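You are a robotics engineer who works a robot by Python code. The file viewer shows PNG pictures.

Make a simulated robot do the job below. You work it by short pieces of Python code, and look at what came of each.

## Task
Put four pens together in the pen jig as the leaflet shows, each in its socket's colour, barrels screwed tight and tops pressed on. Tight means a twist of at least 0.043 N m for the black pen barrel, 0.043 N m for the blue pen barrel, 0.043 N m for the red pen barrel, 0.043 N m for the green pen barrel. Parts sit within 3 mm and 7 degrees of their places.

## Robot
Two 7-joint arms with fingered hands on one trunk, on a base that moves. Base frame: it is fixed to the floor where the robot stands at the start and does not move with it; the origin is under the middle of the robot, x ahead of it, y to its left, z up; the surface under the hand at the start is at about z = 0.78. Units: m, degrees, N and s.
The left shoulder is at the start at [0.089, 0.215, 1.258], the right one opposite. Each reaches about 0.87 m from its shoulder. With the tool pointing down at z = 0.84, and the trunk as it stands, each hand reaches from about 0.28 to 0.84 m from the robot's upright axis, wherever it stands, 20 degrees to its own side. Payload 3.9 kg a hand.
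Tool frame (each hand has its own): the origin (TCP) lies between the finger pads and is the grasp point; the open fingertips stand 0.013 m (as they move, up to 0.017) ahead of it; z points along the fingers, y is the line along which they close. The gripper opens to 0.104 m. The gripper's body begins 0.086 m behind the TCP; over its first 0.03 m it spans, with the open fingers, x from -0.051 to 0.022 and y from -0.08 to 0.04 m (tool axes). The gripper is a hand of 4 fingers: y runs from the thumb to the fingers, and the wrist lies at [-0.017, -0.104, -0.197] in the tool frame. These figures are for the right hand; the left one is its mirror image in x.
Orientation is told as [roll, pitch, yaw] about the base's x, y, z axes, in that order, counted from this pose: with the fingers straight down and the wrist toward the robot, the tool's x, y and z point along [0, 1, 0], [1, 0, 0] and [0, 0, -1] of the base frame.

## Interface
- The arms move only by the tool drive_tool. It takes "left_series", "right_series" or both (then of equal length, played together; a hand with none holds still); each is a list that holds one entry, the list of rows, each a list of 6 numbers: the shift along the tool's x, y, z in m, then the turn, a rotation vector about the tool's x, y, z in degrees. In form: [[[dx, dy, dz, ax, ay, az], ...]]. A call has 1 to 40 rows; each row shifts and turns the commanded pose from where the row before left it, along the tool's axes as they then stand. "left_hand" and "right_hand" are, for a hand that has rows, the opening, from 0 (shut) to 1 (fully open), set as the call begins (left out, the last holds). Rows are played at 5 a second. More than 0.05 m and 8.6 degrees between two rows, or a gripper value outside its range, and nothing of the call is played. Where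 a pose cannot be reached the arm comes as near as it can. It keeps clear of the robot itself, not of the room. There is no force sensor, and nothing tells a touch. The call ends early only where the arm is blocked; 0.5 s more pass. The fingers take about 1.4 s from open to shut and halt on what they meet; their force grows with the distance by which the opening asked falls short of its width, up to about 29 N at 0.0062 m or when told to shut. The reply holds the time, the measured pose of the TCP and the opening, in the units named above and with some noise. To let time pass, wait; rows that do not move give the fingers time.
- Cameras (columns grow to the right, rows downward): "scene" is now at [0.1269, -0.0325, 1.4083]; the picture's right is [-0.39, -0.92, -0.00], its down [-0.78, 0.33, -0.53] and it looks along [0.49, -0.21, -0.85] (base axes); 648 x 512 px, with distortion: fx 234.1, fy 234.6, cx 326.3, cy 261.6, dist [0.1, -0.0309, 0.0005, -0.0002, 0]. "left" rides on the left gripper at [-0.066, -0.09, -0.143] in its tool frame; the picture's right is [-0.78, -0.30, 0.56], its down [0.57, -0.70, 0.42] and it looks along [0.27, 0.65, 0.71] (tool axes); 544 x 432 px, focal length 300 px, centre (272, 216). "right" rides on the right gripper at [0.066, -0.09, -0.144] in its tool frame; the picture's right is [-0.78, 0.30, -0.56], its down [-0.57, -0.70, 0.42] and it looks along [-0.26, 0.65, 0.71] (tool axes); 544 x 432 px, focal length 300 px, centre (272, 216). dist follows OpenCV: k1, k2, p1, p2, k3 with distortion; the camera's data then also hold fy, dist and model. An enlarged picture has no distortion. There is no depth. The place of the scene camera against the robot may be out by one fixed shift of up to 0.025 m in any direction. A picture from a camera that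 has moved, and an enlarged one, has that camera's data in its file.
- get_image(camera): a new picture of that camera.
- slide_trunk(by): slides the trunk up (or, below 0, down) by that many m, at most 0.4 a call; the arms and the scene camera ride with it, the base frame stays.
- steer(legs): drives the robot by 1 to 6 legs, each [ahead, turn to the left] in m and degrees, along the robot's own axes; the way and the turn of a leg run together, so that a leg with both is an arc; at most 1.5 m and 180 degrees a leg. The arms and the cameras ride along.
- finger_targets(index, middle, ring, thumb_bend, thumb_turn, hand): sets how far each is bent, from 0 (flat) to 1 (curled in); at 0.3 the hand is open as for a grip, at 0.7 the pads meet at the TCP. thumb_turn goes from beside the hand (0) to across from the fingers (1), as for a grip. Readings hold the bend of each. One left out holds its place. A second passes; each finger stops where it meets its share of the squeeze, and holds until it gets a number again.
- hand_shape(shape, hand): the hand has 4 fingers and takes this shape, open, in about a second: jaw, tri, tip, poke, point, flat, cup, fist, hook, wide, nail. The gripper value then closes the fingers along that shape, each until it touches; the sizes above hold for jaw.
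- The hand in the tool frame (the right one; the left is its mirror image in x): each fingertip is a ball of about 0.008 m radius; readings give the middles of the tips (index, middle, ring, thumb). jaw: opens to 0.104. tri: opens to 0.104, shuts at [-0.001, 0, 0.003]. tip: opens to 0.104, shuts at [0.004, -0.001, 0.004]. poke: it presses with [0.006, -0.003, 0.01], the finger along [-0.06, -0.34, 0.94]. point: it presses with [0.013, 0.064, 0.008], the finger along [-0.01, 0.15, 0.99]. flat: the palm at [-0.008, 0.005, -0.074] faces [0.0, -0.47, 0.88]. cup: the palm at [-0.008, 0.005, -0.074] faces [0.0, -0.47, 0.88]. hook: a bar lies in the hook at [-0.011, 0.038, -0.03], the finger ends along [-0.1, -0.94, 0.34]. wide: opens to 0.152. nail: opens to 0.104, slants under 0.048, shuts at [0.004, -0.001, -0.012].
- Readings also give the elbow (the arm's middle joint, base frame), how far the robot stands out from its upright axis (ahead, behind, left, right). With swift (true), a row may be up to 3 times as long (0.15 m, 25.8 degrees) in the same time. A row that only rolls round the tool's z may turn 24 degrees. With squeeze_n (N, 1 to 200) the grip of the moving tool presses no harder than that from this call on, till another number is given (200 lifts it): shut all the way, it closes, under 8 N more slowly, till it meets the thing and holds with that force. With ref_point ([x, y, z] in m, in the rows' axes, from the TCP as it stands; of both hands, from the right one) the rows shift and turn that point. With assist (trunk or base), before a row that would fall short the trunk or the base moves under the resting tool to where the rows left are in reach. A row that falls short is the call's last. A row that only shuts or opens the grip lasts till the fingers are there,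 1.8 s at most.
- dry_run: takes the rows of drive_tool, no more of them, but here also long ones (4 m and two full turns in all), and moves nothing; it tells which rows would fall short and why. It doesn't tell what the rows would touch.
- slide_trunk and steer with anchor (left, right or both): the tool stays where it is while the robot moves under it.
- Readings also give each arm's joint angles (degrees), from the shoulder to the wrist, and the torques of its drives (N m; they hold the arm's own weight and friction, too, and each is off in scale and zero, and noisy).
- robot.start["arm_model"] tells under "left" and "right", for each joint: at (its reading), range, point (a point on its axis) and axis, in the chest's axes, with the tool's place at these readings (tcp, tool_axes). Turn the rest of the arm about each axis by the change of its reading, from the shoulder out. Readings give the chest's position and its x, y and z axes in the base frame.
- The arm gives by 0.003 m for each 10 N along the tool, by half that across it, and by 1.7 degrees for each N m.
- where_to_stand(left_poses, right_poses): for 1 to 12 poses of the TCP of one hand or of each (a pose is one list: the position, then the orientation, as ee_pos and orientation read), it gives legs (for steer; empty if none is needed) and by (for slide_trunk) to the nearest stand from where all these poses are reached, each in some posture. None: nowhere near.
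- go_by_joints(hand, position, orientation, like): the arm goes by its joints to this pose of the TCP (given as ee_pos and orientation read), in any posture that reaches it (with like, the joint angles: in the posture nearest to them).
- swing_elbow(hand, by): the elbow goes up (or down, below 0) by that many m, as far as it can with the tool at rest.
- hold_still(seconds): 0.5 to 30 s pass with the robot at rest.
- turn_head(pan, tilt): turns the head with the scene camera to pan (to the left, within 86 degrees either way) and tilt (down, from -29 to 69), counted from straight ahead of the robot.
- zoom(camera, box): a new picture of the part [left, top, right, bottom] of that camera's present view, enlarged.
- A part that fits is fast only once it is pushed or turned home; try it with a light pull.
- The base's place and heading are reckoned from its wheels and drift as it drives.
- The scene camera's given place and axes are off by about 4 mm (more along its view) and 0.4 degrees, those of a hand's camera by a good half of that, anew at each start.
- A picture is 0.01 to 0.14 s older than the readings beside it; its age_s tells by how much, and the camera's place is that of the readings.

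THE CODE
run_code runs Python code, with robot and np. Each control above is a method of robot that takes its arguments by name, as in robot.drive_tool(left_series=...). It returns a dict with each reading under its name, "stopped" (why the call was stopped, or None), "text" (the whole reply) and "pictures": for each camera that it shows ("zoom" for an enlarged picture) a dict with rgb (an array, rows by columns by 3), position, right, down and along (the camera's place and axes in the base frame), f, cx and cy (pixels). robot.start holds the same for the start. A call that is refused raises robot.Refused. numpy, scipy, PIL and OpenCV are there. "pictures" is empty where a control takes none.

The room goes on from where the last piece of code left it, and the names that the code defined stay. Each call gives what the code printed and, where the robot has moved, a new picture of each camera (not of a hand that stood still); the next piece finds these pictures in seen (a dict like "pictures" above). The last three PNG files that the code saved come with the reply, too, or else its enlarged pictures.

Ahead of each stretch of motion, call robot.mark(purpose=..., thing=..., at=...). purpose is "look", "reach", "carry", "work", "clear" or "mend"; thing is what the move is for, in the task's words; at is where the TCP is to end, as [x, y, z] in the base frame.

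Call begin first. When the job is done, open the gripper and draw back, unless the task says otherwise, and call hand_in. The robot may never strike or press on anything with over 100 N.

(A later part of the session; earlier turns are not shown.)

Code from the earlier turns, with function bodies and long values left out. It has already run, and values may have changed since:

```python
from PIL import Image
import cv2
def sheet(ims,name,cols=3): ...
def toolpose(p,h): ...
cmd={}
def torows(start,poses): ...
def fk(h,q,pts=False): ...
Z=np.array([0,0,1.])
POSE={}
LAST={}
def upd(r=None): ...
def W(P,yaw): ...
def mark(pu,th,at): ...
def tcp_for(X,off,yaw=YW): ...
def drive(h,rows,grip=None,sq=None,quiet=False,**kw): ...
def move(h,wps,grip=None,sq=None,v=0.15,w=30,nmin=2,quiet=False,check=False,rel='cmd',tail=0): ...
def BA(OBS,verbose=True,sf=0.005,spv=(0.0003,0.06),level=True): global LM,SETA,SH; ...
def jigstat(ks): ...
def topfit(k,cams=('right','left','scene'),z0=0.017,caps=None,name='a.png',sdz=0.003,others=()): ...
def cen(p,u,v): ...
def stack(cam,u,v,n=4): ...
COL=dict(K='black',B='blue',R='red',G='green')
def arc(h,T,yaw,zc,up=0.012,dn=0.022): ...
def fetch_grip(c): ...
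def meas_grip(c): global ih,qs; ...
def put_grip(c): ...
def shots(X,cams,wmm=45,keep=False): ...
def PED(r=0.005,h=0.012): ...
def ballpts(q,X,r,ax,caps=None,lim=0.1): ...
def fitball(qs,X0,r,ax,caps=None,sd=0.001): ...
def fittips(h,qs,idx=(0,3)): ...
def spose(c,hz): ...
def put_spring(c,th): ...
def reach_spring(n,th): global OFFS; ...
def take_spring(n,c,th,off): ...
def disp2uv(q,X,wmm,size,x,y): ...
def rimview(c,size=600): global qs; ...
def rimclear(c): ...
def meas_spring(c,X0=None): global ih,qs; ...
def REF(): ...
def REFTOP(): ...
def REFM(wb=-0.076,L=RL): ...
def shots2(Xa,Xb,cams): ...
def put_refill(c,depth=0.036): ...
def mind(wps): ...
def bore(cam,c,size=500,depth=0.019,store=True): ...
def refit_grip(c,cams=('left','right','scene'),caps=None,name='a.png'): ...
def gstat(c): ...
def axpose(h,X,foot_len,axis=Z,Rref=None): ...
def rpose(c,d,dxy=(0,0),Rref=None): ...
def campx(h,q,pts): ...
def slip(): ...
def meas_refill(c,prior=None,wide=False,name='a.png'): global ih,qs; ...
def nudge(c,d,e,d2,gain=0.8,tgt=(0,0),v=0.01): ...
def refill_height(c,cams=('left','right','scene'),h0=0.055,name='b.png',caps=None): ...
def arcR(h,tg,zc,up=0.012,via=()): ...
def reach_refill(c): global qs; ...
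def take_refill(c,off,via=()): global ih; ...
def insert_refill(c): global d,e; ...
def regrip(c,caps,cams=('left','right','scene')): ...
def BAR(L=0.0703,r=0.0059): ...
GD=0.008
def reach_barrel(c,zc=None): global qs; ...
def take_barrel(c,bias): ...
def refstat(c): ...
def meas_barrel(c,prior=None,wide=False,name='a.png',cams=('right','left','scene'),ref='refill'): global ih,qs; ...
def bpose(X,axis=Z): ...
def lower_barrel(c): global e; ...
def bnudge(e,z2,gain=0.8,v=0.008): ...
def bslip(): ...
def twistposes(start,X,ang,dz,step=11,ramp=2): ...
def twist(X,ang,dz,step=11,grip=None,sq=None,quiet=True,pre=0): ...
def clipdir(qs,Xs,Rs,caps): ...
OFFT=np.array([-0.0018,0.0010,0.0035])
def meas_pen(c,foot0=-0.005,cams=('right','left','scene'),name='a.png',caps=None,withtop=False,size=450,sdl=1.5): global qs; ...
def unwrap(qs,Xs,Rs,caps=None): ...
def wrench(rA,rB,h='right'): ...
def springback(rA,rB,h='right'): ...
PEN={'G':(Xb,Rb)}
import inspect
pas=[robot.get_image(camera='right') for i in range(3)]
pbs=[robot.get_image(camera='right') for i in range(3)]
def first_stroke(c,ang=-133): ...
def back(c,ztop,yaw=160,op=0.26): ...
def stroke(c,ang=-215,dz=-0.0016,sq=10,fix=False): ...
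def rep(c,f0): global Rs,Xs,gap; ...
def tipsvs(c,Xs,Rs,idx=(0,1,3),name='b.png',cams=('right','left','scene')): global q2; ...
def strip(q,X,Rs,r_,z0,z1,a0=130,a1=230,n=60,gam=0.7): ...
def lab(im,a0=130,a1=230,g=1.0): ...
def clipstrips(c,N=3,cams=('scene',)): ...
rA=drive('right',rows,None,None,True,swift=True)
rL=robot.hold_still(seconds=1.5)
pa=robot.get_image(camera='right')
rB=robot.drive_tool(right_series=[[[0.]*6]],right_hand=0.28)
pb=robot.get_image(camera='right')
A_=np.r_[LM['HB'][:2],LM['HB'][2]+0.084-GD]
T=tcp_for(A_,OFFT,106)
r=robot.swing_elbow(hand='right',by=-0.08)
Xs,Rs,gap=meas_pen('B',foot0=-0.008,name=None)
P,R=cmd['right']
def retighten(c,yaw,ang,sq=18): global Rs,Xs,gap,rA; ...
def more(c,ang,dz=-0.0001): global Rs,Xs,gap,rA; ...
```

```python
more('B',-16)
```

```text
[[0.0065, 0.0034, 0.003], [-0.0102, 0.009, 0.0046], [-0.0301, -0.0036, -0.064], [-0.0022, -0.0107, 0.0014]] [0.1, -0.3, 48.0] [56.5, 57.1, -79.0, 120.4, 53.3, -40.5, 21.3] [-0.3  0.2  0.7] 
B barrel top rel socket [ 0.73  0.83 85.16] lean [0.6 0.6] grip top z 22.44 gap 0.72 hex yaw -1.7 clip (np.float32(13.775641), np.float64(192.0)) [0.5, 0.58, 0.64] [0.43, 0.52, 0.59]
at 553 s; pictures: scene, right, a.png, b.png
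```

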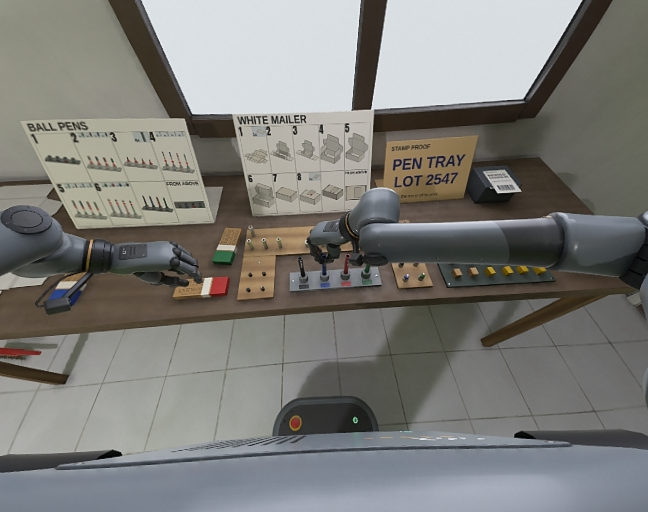

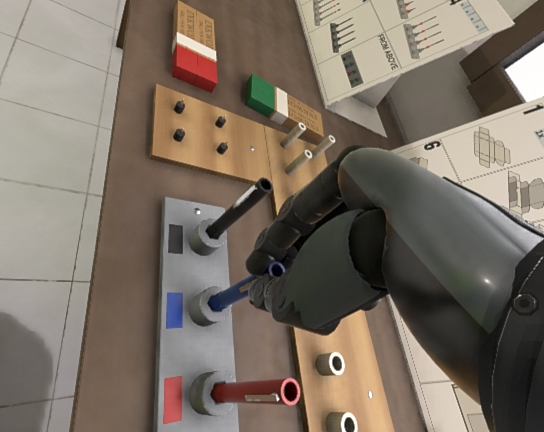

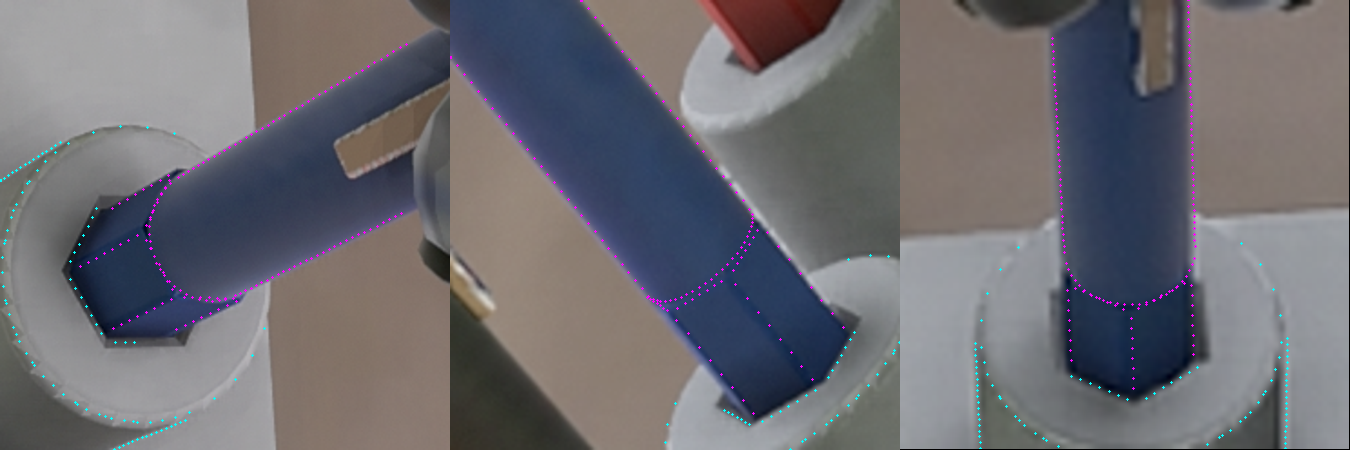

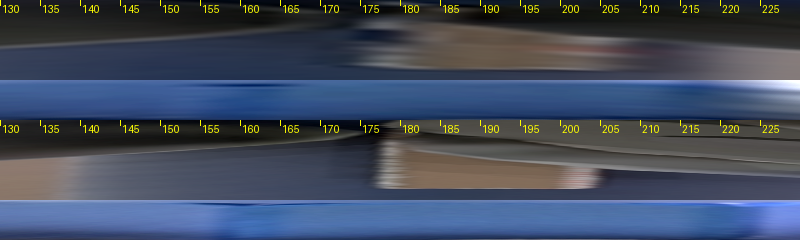

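```python
def letgo(c,op=0.26):
    global rL,rB,pa,pb
    pa=robot.get_image(camera='right'); mark('clear',COL[c]+' pen barrel',cmd['right'][0])
    rB=drive('right',[[0.]*6],grip=op,quiet=True); pb=robot.get_image(camera='right')
    springback(pa,pb); wrench(rA,rB)
letgo('B')
Xs,Rs,gap=meas_pen('B',foot0=-0.008,name=None); PEN['B']=(Xs,Rs)
sheet(clipstrips('B',2,('scene','right')),'b.png',1)
```

```text
spring-back: shift mm [ 0.38  0.2  -0.36] turn deg [-0.031 -0.032 -0.022] sd [0.065 0.093 0.061] n 311 res px 0.709 -> twist 0.013 N m
dtorque [-0.32 -0.22  0.3   0.14  0.01  0.05  0.09] F [-0.2  0.4  0.2] M [-0.028 -0.052 -0.133] sd Mz 0.057
B barrel top rel socket [ 0.95 -0.28 84.24] lean [0.8 0. ] grip top z 22.28 gap -0.04 hex yaw -4.4 clip (np.float32(24.334784), np.float64(196.0)) [0.57, 0.54, 0.68] [0.42, 0.51, 0.59]
at 554 s; pictures: scene, right, b.png
```

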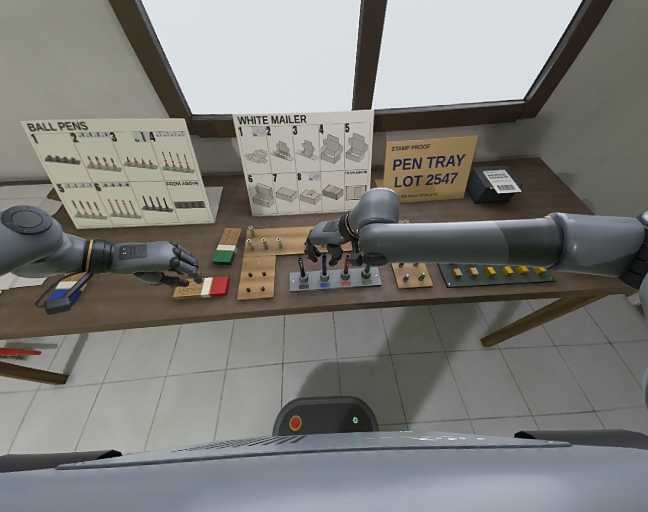

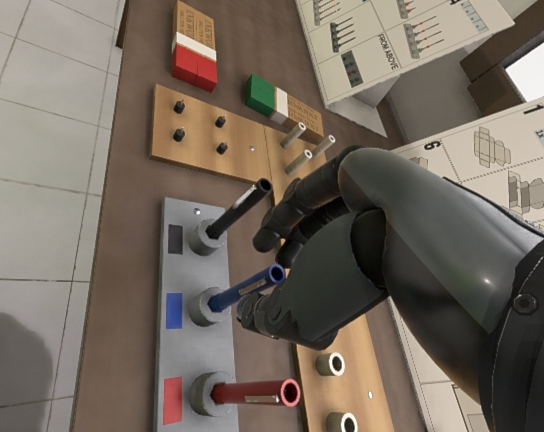

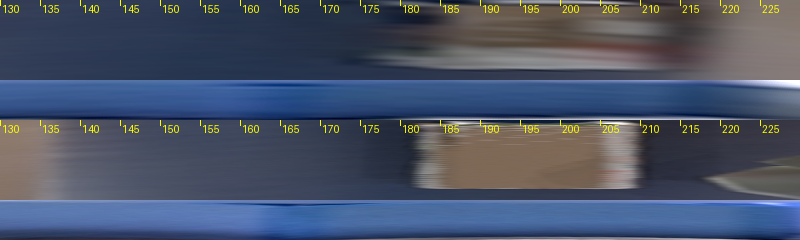

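```python
src=inspect.getsource(springback)
def hp(rgb):
    g=np.log(cv2.cvtColor(rgb,cv2.COLOR_RGB2GRAY).astype(np.float32)+12); g=cv2.GaussianBlur(g,(0,0),0.9)-cv2.GaussianBlur(g,(0,0),4); return np.clip(128+g*260,0,255).astype(np.uint8)
exec(src.replace("cv2.cvtColor(p['rgb'],cv2.COLOR_RGB2GRAY) for p","hp(p['rgb']) for p").replace('def springback','def springback2'))
print([x['pictures']['right']['rgb'].mean() for x in (pa,pb)])
springback2(pa,pb)
pb2=robot.get_image(camera='right'); springback2(pa,pb2); springback2(pb,pb2)
print('red'); 
for a_,b_ in zip(pas,pbs): springback2(a_,b_)
springback2(pas[0],pas[1])
d=np.abs(hp(pa['pictures']['right']['rgb']).astype(int)-hp(pb['pictures']['right']['rgb'])).astype(np.uint8)
sheet([Image.fromarray(pa['pictures']['right']['rgb']),Image.fromarray(pb['pictures']['right']['rgb']),Image.fromarray(np.dstack([d*3]*3))],'a.png',3)
```

```text
[np.float64(107.37186961011257), np.float64(121.21340691948076)]
spring-back: shift mm [ 0.34  0.41 -0.19] turn deg [-0.03   0.002 -0.047] sd [0.004 0.003 0.003] n 400 res px 0.092 -> twist 0.028 N m
spring-back: shift mm [ 0.34  0.41 -0.19] turn deg [-0.03   0.002 -0.047] sd [0.004 0.003 0.003] n 400 res px 0.088 -> twist 0.028 N m
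spring-back: shift mm [ 0.02  0.   -0.02] turn deg [ 0.001 -0.     0.001] sd [0. 0. 0.] n 400 res px 0.016 -> twist -0.001 N m
red
spring-back: shift mm [-0.56 -0.07 -0.61] turn deg [-0.336  0.051 -0.098] sd [0.008 0.009 0.008] n 358 res px 0.131 -> twist 0.058 N m
spring-back: shift mm [-0.58 -0.05 -0.59] turn deg [-0.339  0.057 -0.1  ] sd [0.008 0.009 0.008] n 353 res px 0.128 -> twist 0.059 N m
spring-back: shift mm [-0.54 -0.09 -0.6 ] turn deg [-0.337  0.055 -0.094] sd [0.008 0.008 0.008] n 353 res px 0.134 -> twist 0.055 N m
spring-back: shift mm [0.   0.   0.01] turn deg [0.    0.    0.003] sd [0.001 0.001 0.001] n 361 res px 0.020 -> twist -0.002 N m
at 554 s; pictures: a.png
```

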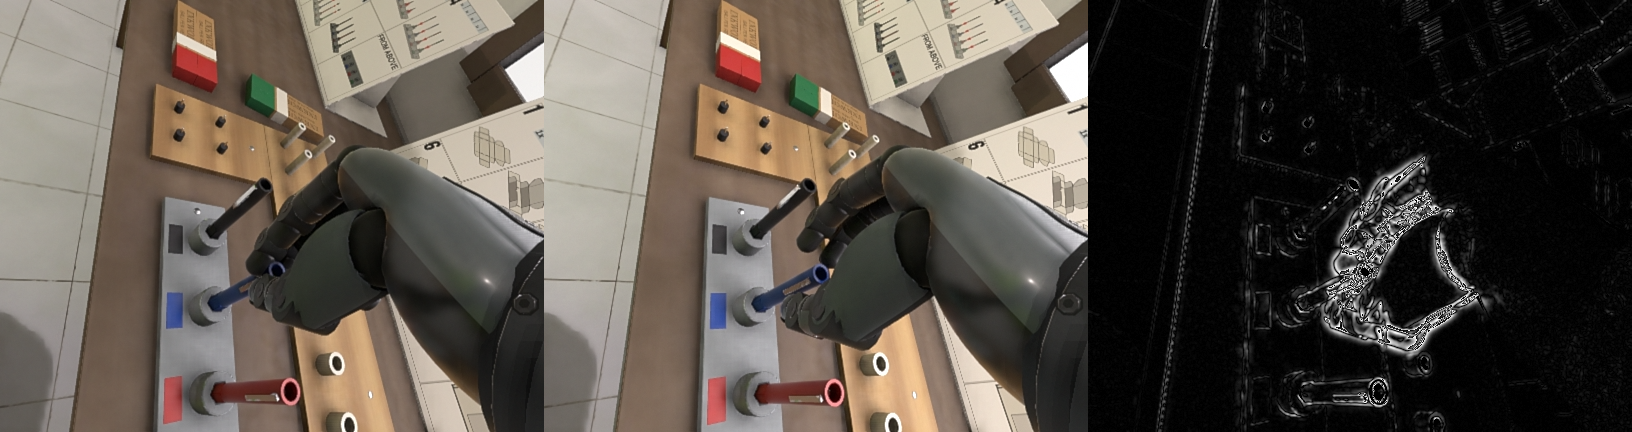

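```python
m=robot.start['arm_model']['right']; print(m['range'])
q=np.array(rA['right_joint angles']); p,R_,Ps,Ax=fk('right',q,True)
for i in range(7): print(i+1,'axis in tool',(R_.T@Ax[i]).round(2),'point',(R_.T@(Ps[i]-p)).round(3),'lever',(R_.T@np.cross(Ax[i],p-Ps[i])).round(3))
print(rA['right_joint torques'],rB['right_joint torques'],rA['right_joint angles'],rB['right_joint angles'])
```

```text
[[-66.0, 170.0], [-23.0, 147.0], [-147.0, 147.0], [2.0, 144.0], [-164.0, 164.0], [-115.0, 115.0], [-172.0, 172.0]]
1 axis in tool [-0.44 -0.85 -0.3 ] point [ 0.303 -0.316 -0.342] lever [-0.196  0.24  -0.394]
2 axis in tool [ 0.38 -0.48  0.79] point [ 0.257 -0.367 -0.351] lever [-0.459 -0.337  0.017]
3 axis in tool [-0.91 -0.37  0.21] point [ 0.178 -0.399 -0.333] lever [-0.207  0.264 -0.427]
4 axis in tool [-0.34  0.31 -0.89] point [-0.013 -0.447 -0.278] lever [ 0.484  0.082 -0.154]
5 axis in tool [0.24 0.94 0.24] point [-0.014 -0.34  -0.24 ] lever [ 0.143 -0.053  0.067]
6 axis in tool [-0.93  0.29 -0.22] point [-0.017 -0.104 -0.197] lever [ 0.08   0.179 -0.102]
7 axis in tool [0.  0.6 0.8] point [-0.017 -0.071 -0.153] lever [ 0.035  0.013 -0.01 ]
[13.03, 3.17, 7.99, 3.37, -1.02, 0.72, 0.17] [13.35, 3.39, 7.69, 3.23, -1.03, 0.67, 0.08] [56.5, 57.1, -79.0, 120.4, 53.3, -40.5, 21.3] [56.5, 56.9, -79.0, 120.3, 53.2, -40.5, 21.4]
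at 554 s; pictures: none, as the robot has not moved
```

```python
mark('work','blue pen barrel',cmd['right'][0])
r=back('B',LM['HB'][2]+0.084,yaw=110)
Xs,Rs,gap=meas_pen('B',foot0=-0.008,name=None); PEN['B']=(Xs,Rs)
off=tipsvs('B',Xs,Rs)
P,R=cmd['right']; print('barrel top in tool',(R.T@(Xs-P-off)*1e3).round(1), (R.T@(Xs-POSE['right'][0])*1e3).round(1))
```

```text
B barrel top rel socket [ 0.93 -0.23 84.75] lean [ 0.8 -0.2] grip top z 22.56 gap 0.20 hex yaw -1.3 clip (np.float32(14.910307), np.float64(168.0)) [0.53, 0.49, 0.66] [0.35, 0.52, 0.59]
[(array([-0.2,  0.8]), np.float64(0.58)), (array([-0.4, -0.5]), np.float64(0.53)), (array([0.2, 0.3]), np.float64(0.66))]
 tip 0 seen in tool [ 9.6 20.7  3.5] read [ 9.7 20.1  4.5] 18.4
 tip 1 seen in tool [-11.6  22.9   2.7] read [-10.5  22.    2.2] 19.9
 tip 3 seen in tool [ -1.4 -21.6   2.8] read [  0.3 -22.8   3.8] 25.5
hand offset seen (base mm) [0.6 1.2 0.5] read [0.8 1.6 0.2]
barrel top in tool [-1.6 -0.4 -4.7] [-1.3 -0.7 -5.1]
at 556 s; pictures: scene, right, b.png
```

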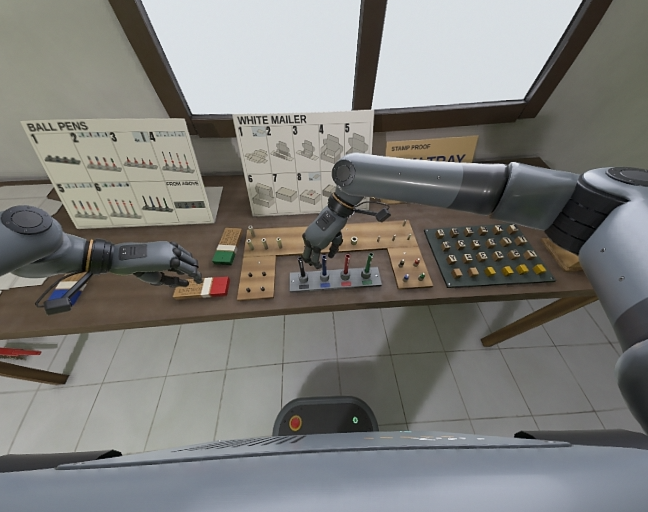

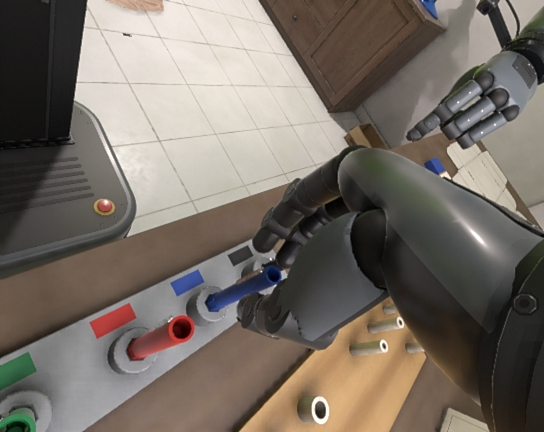

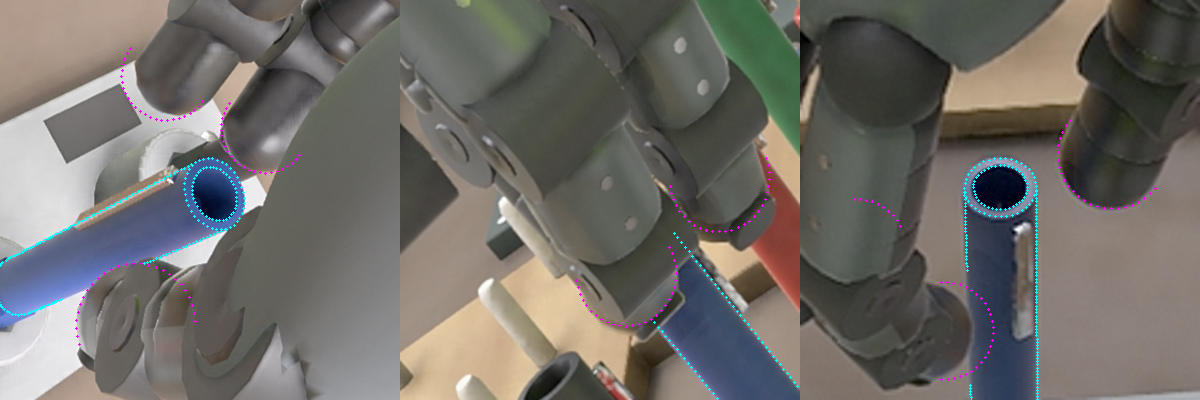

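```python
P,R=cmd['right']; cmd['right']=(P+np.array([0.0006,0.0012,0.0003]),R)
r=drive('right',[[0,-0.0015,0.001,0,0,0],[0.]*6],grip=0,sq=27,quiet=True); print(r['right_fingertips'],r['right_joint torques'])
more('B',-36,-0.0003); print(rA['right_joint torques'])
```

```text
[[0.0079, 0.0125, 0.0042], [-0.0114, 0.0123, 0.0041], [-0.0301, -0.0072, -0.0539], [-0.0001, -0.0126, 0.0036]] [16.19, 4.21, 8.04, 2.13, -0.12, 0.19, 0.08]
[[0.007, 0.0032, 0.0028], [-0.0101, 0.0126, 0.0041], [-0.0307, -0.0028, -0.0653], [-0.0025, -0.0046, 0.0011]] [0.1, -0.4, 74.0] [66.5, 55.8, -81.5, 112.7, 92.2, -39.7, -26.1] [-1.5 -0.8  0.5] 
B barrel top rel socket [ 0.61  2.71 84.05] lean [0.2 1.7] grip top z 22.81 gap -0.73 hex yaw 0.1 clip (np.float32(5.8893948), np.float64(160.0)) [0.54, 0.57, 0.56] [0.4, 0.52, 0.6]
[14.34, 3.63, 8.44, 1.44, -0.63, 0.8, 0.05]
at 560 s; pictures: scene, right, a.png, b.png
```

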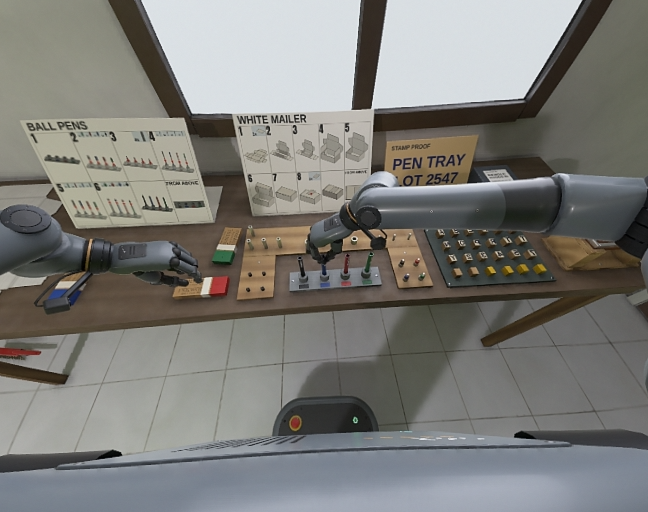

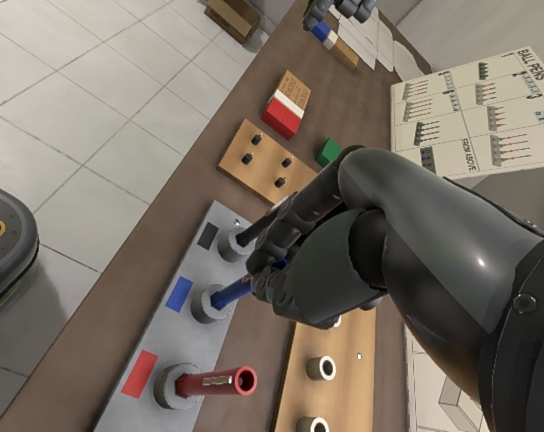

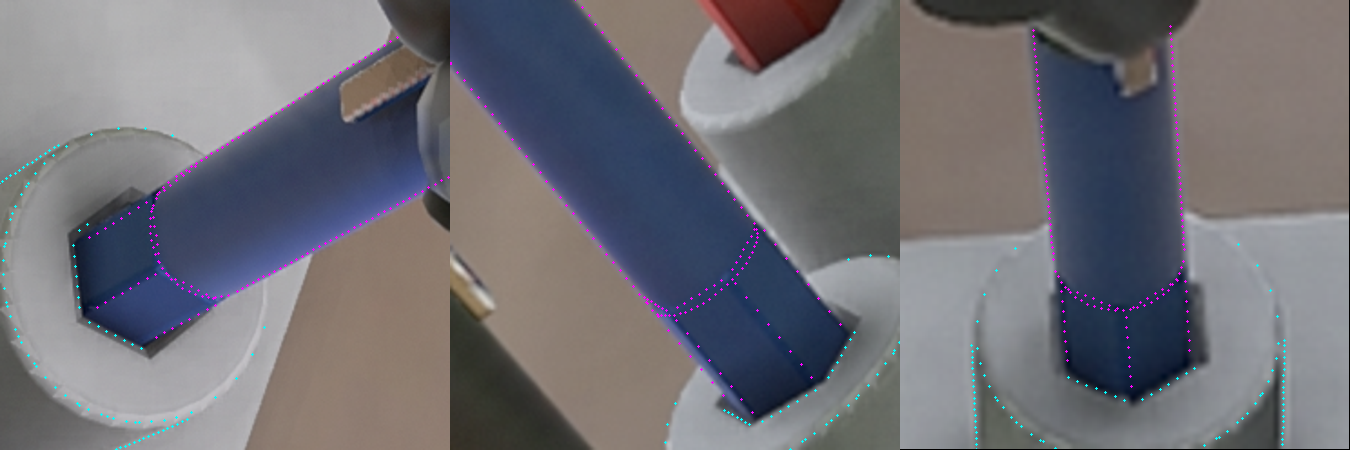

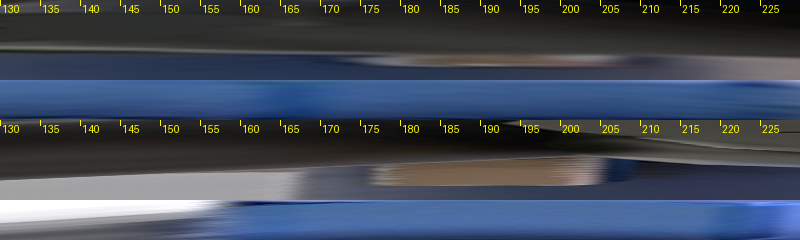

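```python
r=back('B',LM['HB'][2]+0.084,yaw=108)
Xs,Rs,gap=meas_pen('B',foot0=-0.008,name=None); PEN['B']=(Xs,Rs)
off=tipsvs('B',Xs,Rs,name='c.png')
P,R=cmd['right']; print('barrel top in tool',(R.T@(Xs-P-off)*1e3).round(1), (R.T@(Xs-POSE['right'][0])*1e3).round(1))
sheet(clipstrips('B',3,('scene',)),'b.png',1)
```

```text
B barrel top rel socket [ 1.5  -0.98 84.72] lean [ 1.1 -0.5] grip top z 22.39 gap 0.34 hex yaw -0.2 clip (np.float32(16.6666), np.float64(192.0)) [0.44, 0.49, 0.67] [0.34, 0.52, 0.6]
[(array([-0.7,  0.5]), np.float64(0.51)), (array([ 0.1, -0. ]), np.float64(0.53)), (array([0.3, 0.3]), np.float64(0.67))]
 tip 0 seen in tool [ 9.2 22.3  4.4] read [ 9.5 20.8  3.6] 39.4
 tip 1 seen in tool [-10.6  22.4   3.5] read [-11.3  22.2   3.8] 25.1
 tip 3 seen in tool [  0.4 -21.3   2.9] read [  0.4 -22.7   2.6] 25.4
hand offset seen (base mm) [-0.4  0.9 -0.2] read [-0.8  0.  -0.3]
barrel top in tool [-3.1 -1.4 -5.5] [-3.7 -0.7 -5.5]
at 562 s; pictures: scene, right, c.png, b.png
```

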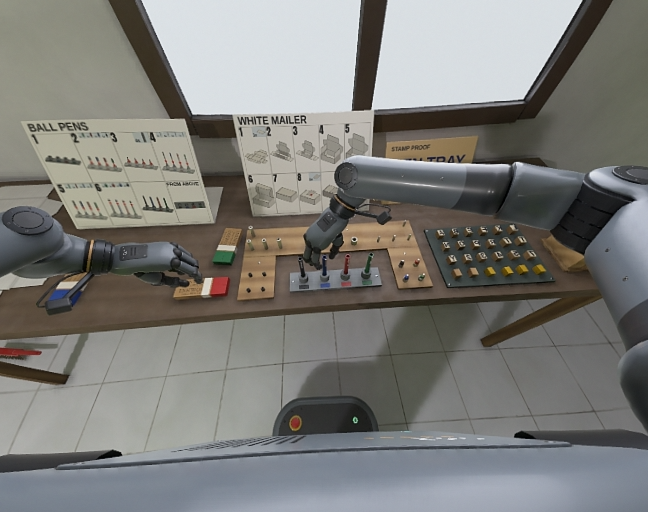

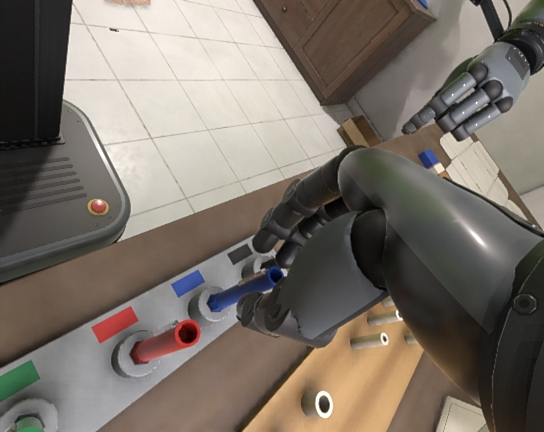

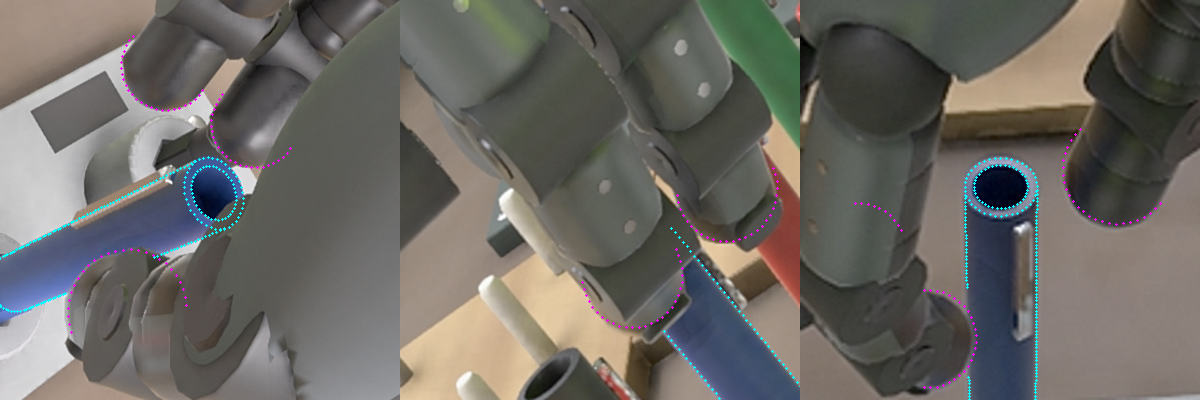

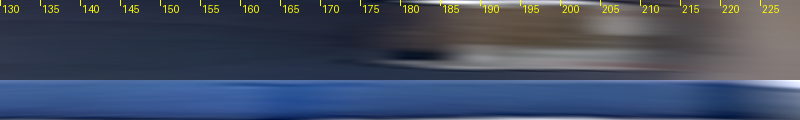

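```python
drive('right',[[-0.0018,-0.002,0,0,0,0]],quiet=True)
r=drive('right',[[0.]*6],grip=0,sq=24,quiet=True); print(r['right_fingertips'],r['right_bend'],r['right_joint torques'])
r=drive('right',[[0.]*6]*3,quiet=True); print(r['right_fingertips'],r['right_bend'],r['right_joint torques'])
rC=r; pc=robot.get_image(camera='right')
Xs,Rs,gap=meas_pen('B',foot0=-0.008); PEN['B']=(Xs,Rs)
sheet(clipstrips('B',2,('scene','right')),'b.png',1)
```

```text
[[0.0064, 0.0082, 0.0025], [-0.0102, 0.0086, 0.0028], [-0.0298, -0.0066, -0.0561], [0.0008, -0.0092, 0.0022]] [0.71, 0.7, 0.97, 0.68, 1.0] [16.29, 3.82, 8.37, 1.62, -0.09, 0.07, 0.06]
[[0.0075, 0.0064, 0.0032], [-0.0117, 0.0083, 0.0038], [-0.0298, -0.0059, -0.0644], [0.0018, -0.0063, 0.0014]] [0.71, 0.69, 1.0, 0.69, 1.0] [16.01, 5.2, 7.64, 1.48, -0.41, -0.23, 0.09]
B barrel top rel socket [ 0.33  2.05 85.28] lean [0.1 1.1] grip top z 23.15 gap 0.14 hex yaw 1.6 clip (np.float32(7.2619267), np.float64(200.0)) [0.48, 0.55, 0.58] [0.35, 0.52, 0.61]
at 565 s; pictures: scene, right, a.png, b.png
```

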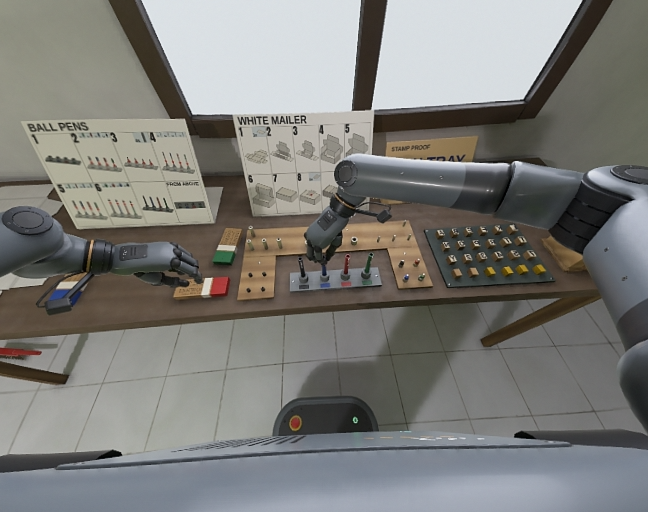

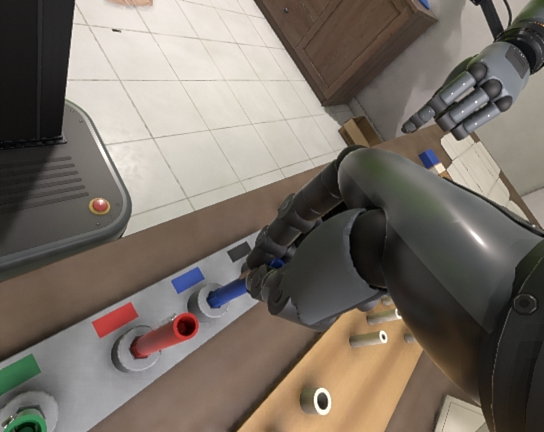

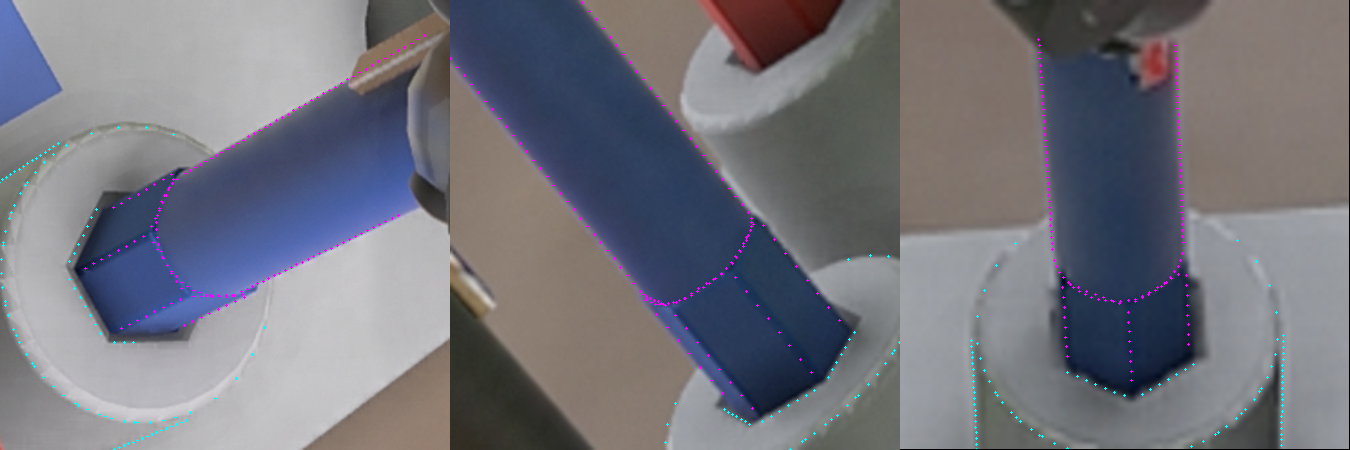

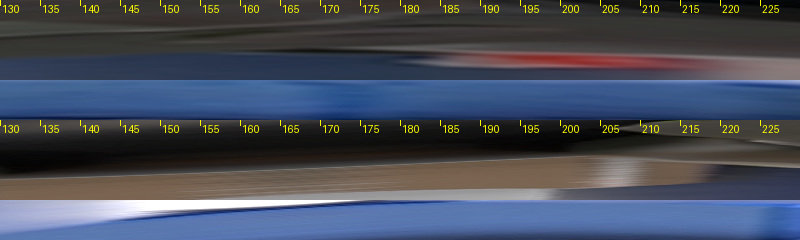

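```python
more('B',-38,-0.0008); print(rA['right_joint torques'])
```

```text
[[0.0067, 0.0029, 0.0019], [-0.0109, 0.012, 0.0036], [-0.0299, -0.0041, -0.0652], [-0.0001, -0.0059, 0.0007]] [0.0, -0.3, 70.0] [67.0, 56.6, -83.3, 114.1, 87.5, -37.2, -18.9] [-0.7 -0.   0.5] 
B barrel top rel socket [ 2.27  1.39 84.44] lean [1.6 1. ] grip top z 22.59 gap -0.13 hex yaw -5.0 clip (np.float32(5.905009), np.float64(192.0)) [0.52, 0.55, 0.58] [0.42, 0.51, 0.59]
[14.83, 4.25, 8.58, 0.67, -1.1, 0.77, 0.01]
at 567 s; pictures: scene, right, a.png, b.png
```

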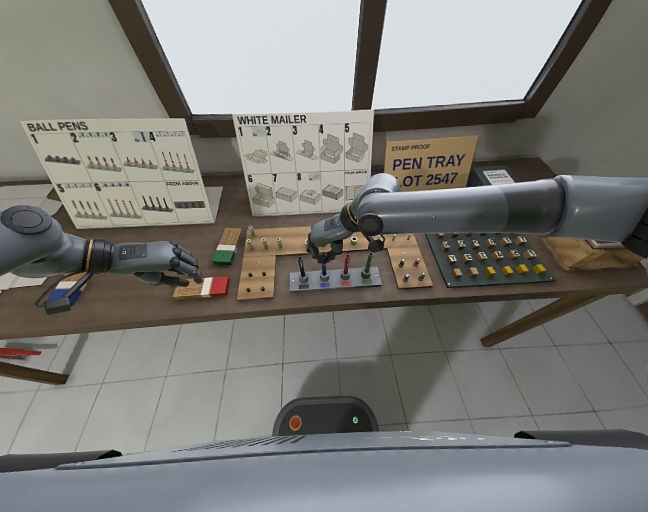

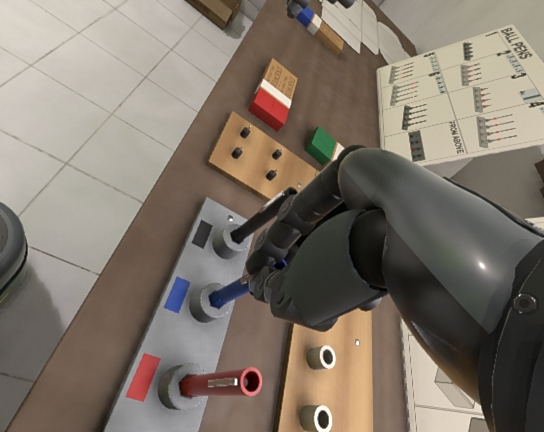

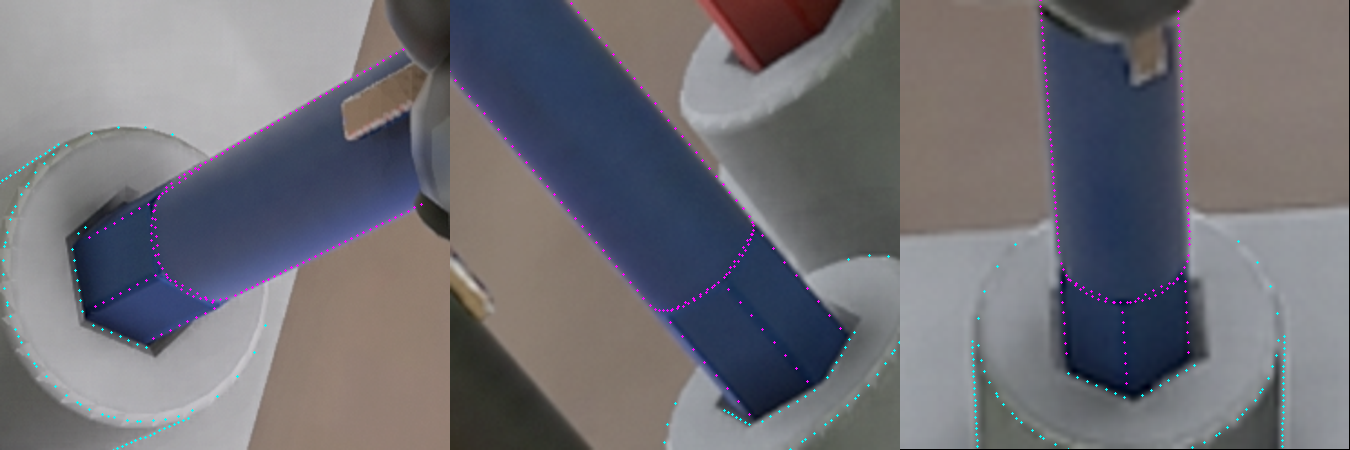

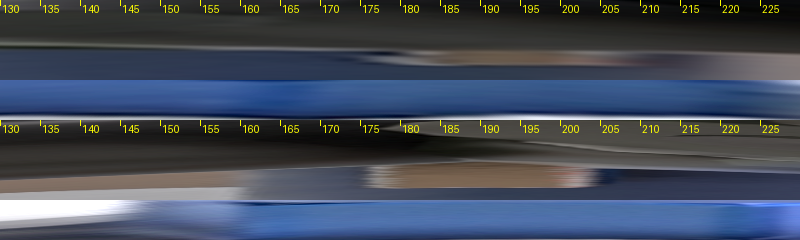

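```python
pd1=robot.get_image(camera='right')
def more(c,ang,dz=-0.0001,sh=(0,0,0),about=(0,0,0)):
    global Xs,Rs,gap,rA
    P,R=cmd['right']; A_=np.r_[LM['H'+c][:2],P[2]]+about
    ps=twistposes(cmd['right'],A_,ang,dz,7); ps=[(p+np.array(sh)*(i+1)/len(ps),r_) for i,(p,r_) in enumerate(ps)]
    rows=torows(cmd['right'],ps)+[[0.]*6]
    t=robot.dry_run(right_series=[rows])['text']; assert t.startswith('every row'),t
    rA=drive('right',rows,None,None,True,swift=True)
    print(rA['right_fingertips'],rA['right_orientation'],rA['right_joint angles'],((POSE['right'][0]-cmd['right'][0])*1e3).round(1),'SHORT' if 'out of reach' in rA['text'] else '',rA['right_joint torques'])
    Xs,Rs,gap=meas_pen(c,foot0=-0.008); PEN[c]=(Xs,Rs)
    sheet(clipstrips(c,2,('scene','right')),'b.png',1)
more('B',-24,sh=(-0.003,-0.0007,0),about=np.array([0.002,0.0012,0]))
```

```text
[[0.0075, 0.001, 0.0013], [-0.0106, 0.0135, 0.0052], [-0.0299, -0.0041, -0.0652], [-0.0017, -0.0052, 0.0003]] [0.0, -0.5, 45.9] [59.3, 58.8, -83.2, 121.7, 49.7, -38.3, 27.6] [-0.8  1.2 -0.3]  [12.01, 4.29, 6.7, 2.57, -0.86, 0.17, 0.14]
B barrel top rel socket [ 0.33  1.27 84.5 ] lean [0.4 0.9] grip top z 22.41 gap 0.10 hex yaw -2.6 clip (np.float32(3.0314443), np.float64(36.0)) [0.52, 0.55, 0.58] [0.43, 0.52, 0.59]
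at 569 s; pictures: scene, right, a.png, b.png
```

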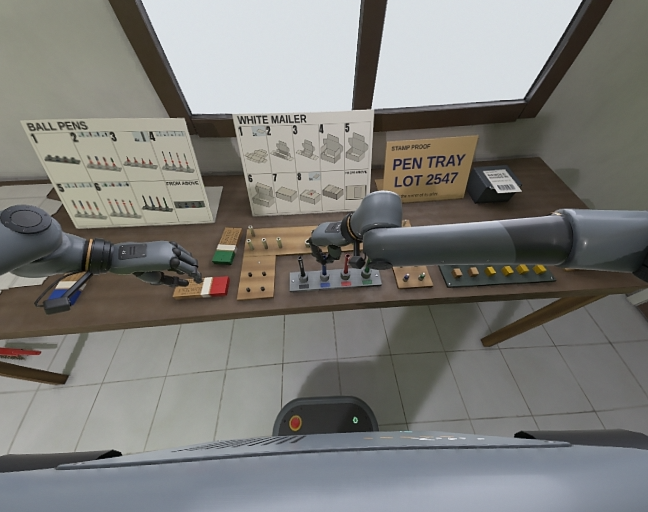

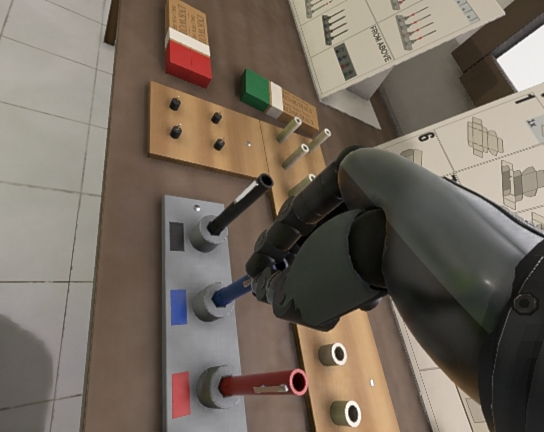

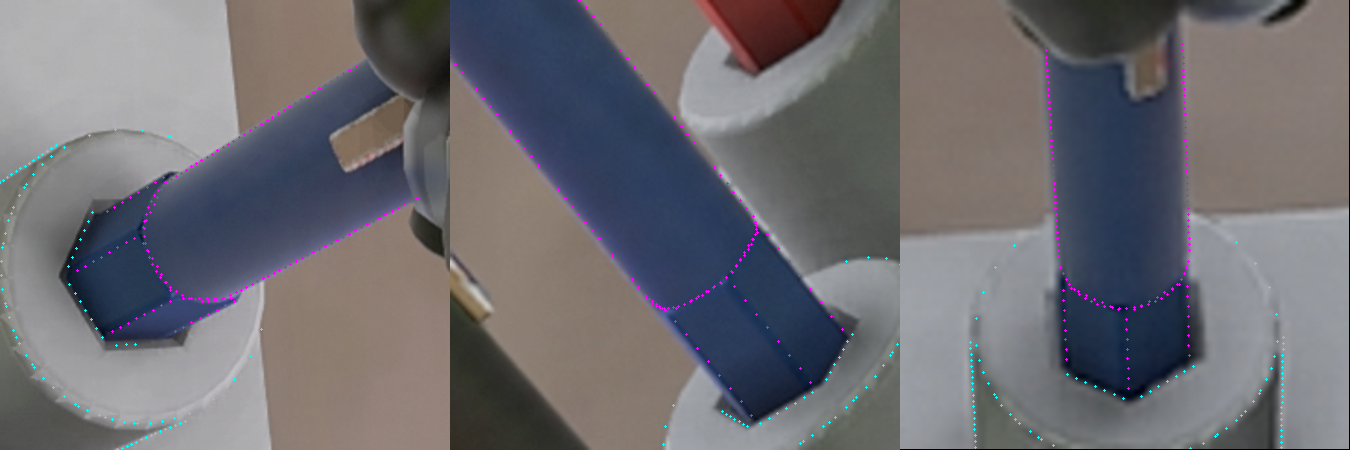

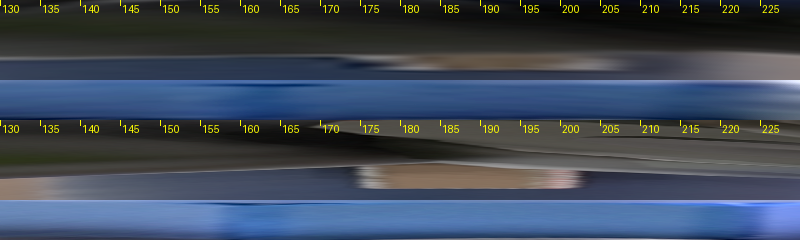

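```python
pd2=robot.get_image(camera='right')
more('B',-14,sh=(-0.001,-0.0003,0),about=np.array([0.0003,0.0012,0]))
```

```text
[[0.007, 0.0079, 0.0043], [-0.0111, 0.0079, 0.003], [-0.0299, -0.0041, -0.0652], [0.0074, 0.001, -0.0015]] [-0.1, -0.4, 31.7] [52.9, 56.4, -79.3, 123.4, 34.8, -47.9, 46.7] [2.8 1.8 2.1]  [9.79, 4.78, 5.22, 3.79, -0.12, -0.69, 0.05]
B barrel top rel socket [-3.3  -3.71 84.46] lean [-2.  -2.4] grip top z 22.68 gap -0.12 hex yaw -2.5 clip (np.float32(9.052811), np.float64(196.0)) [0.53, 0.56, 0.54] [0.5, 0.51, 0.59]
at 570 s; pictures: scene, right, a.png, b.png
```

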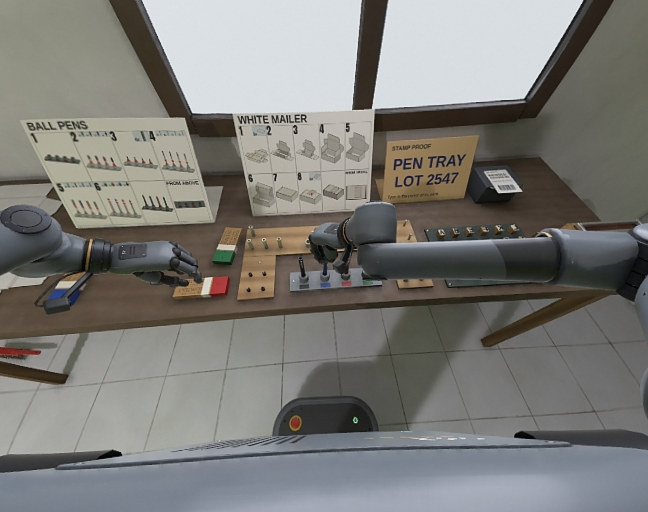

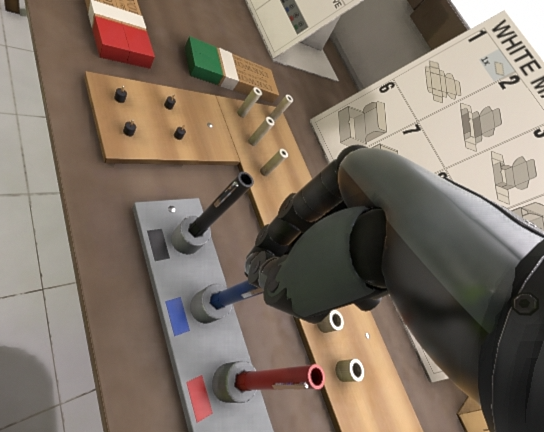

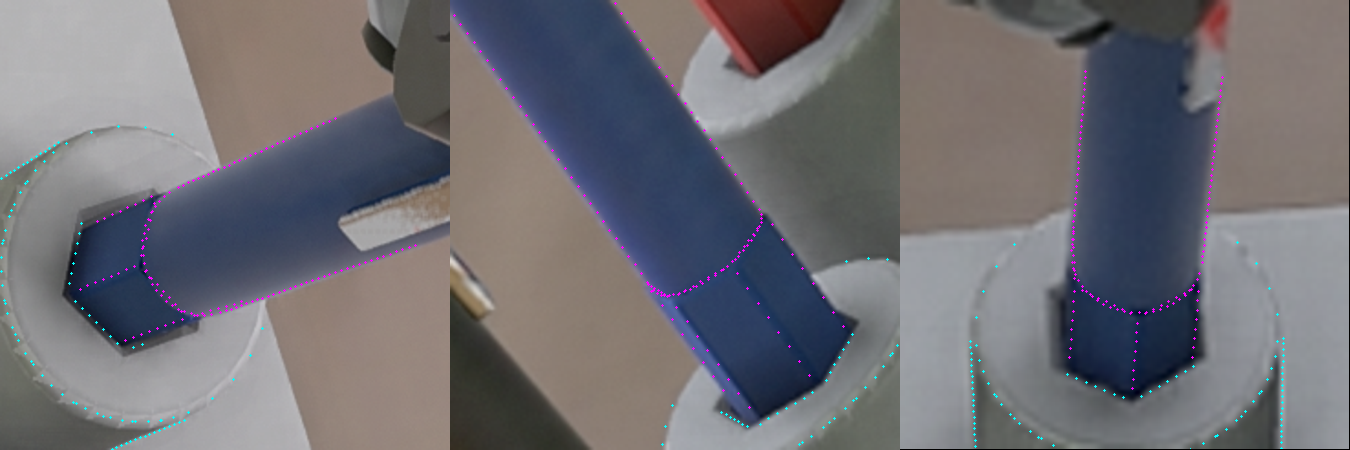

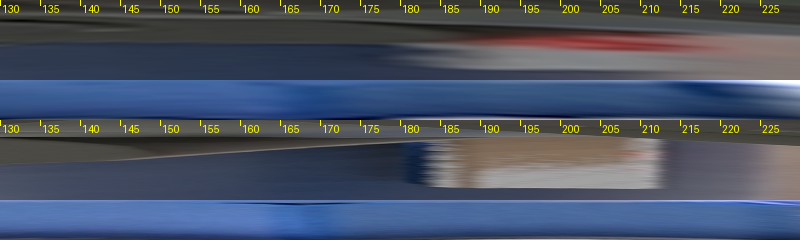

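```python
P,R=cmd['right']; mark('clear','blue pen barrel',P+R@np.array([0.002,0.001,0]))
r2=drive('right',[[0.001,0.0005,0,0,0,0]]*2+[[0.]*6],grip=0.28,quiet=True)
print(r2['right_fingertips'],((POSE['right'][0]-cmd['right'][0])*1e3).round(1))
Xs,Rs,gap=meas_pen('B',foot0=-0.008); PEN['B']=(Xs,Rs)
sheet(clipstrips('B',2,('scene','right')),'b.png',1)
P,R=cmd['right']; print('barrel top in tool',(R.T@(Xs-POSE['right'][0])*1e3).round(1))
Pp,Rp=toolpose(pd2['pictures']['right'],'right'); print('in the last loaded state',(Rp.T@(LM['HB']+np.array([0.00027,0.00113,0.0755])-Pp)*1e3).round(1))
```

```text
[[0.0089, 0.0226, 0.0047], [-0.0115, 0.023, 0.0033], [-0.03, -0.0066, -0.0548], [-0.0002, -0.0243, 0.003]] [-1.2 -1.3 -1.1]
B barrel top rel socket [-0.38 -0.45 83.96] lean [-0.1 -0.3] grip top z 22.30 gap -0.34 hex yaw -1.6 clip (np.float32(32.072243), np.float64(200.0)) [0.61, 0.56, 0.62] [0.49, 0.5, 0.59]
barrel top in tool [-4.8  6.5 -6.6]
in the last loaded state [-3.3  5.8  2.9]
at 571 s; pictures: scene, right, a.png, b.png
```

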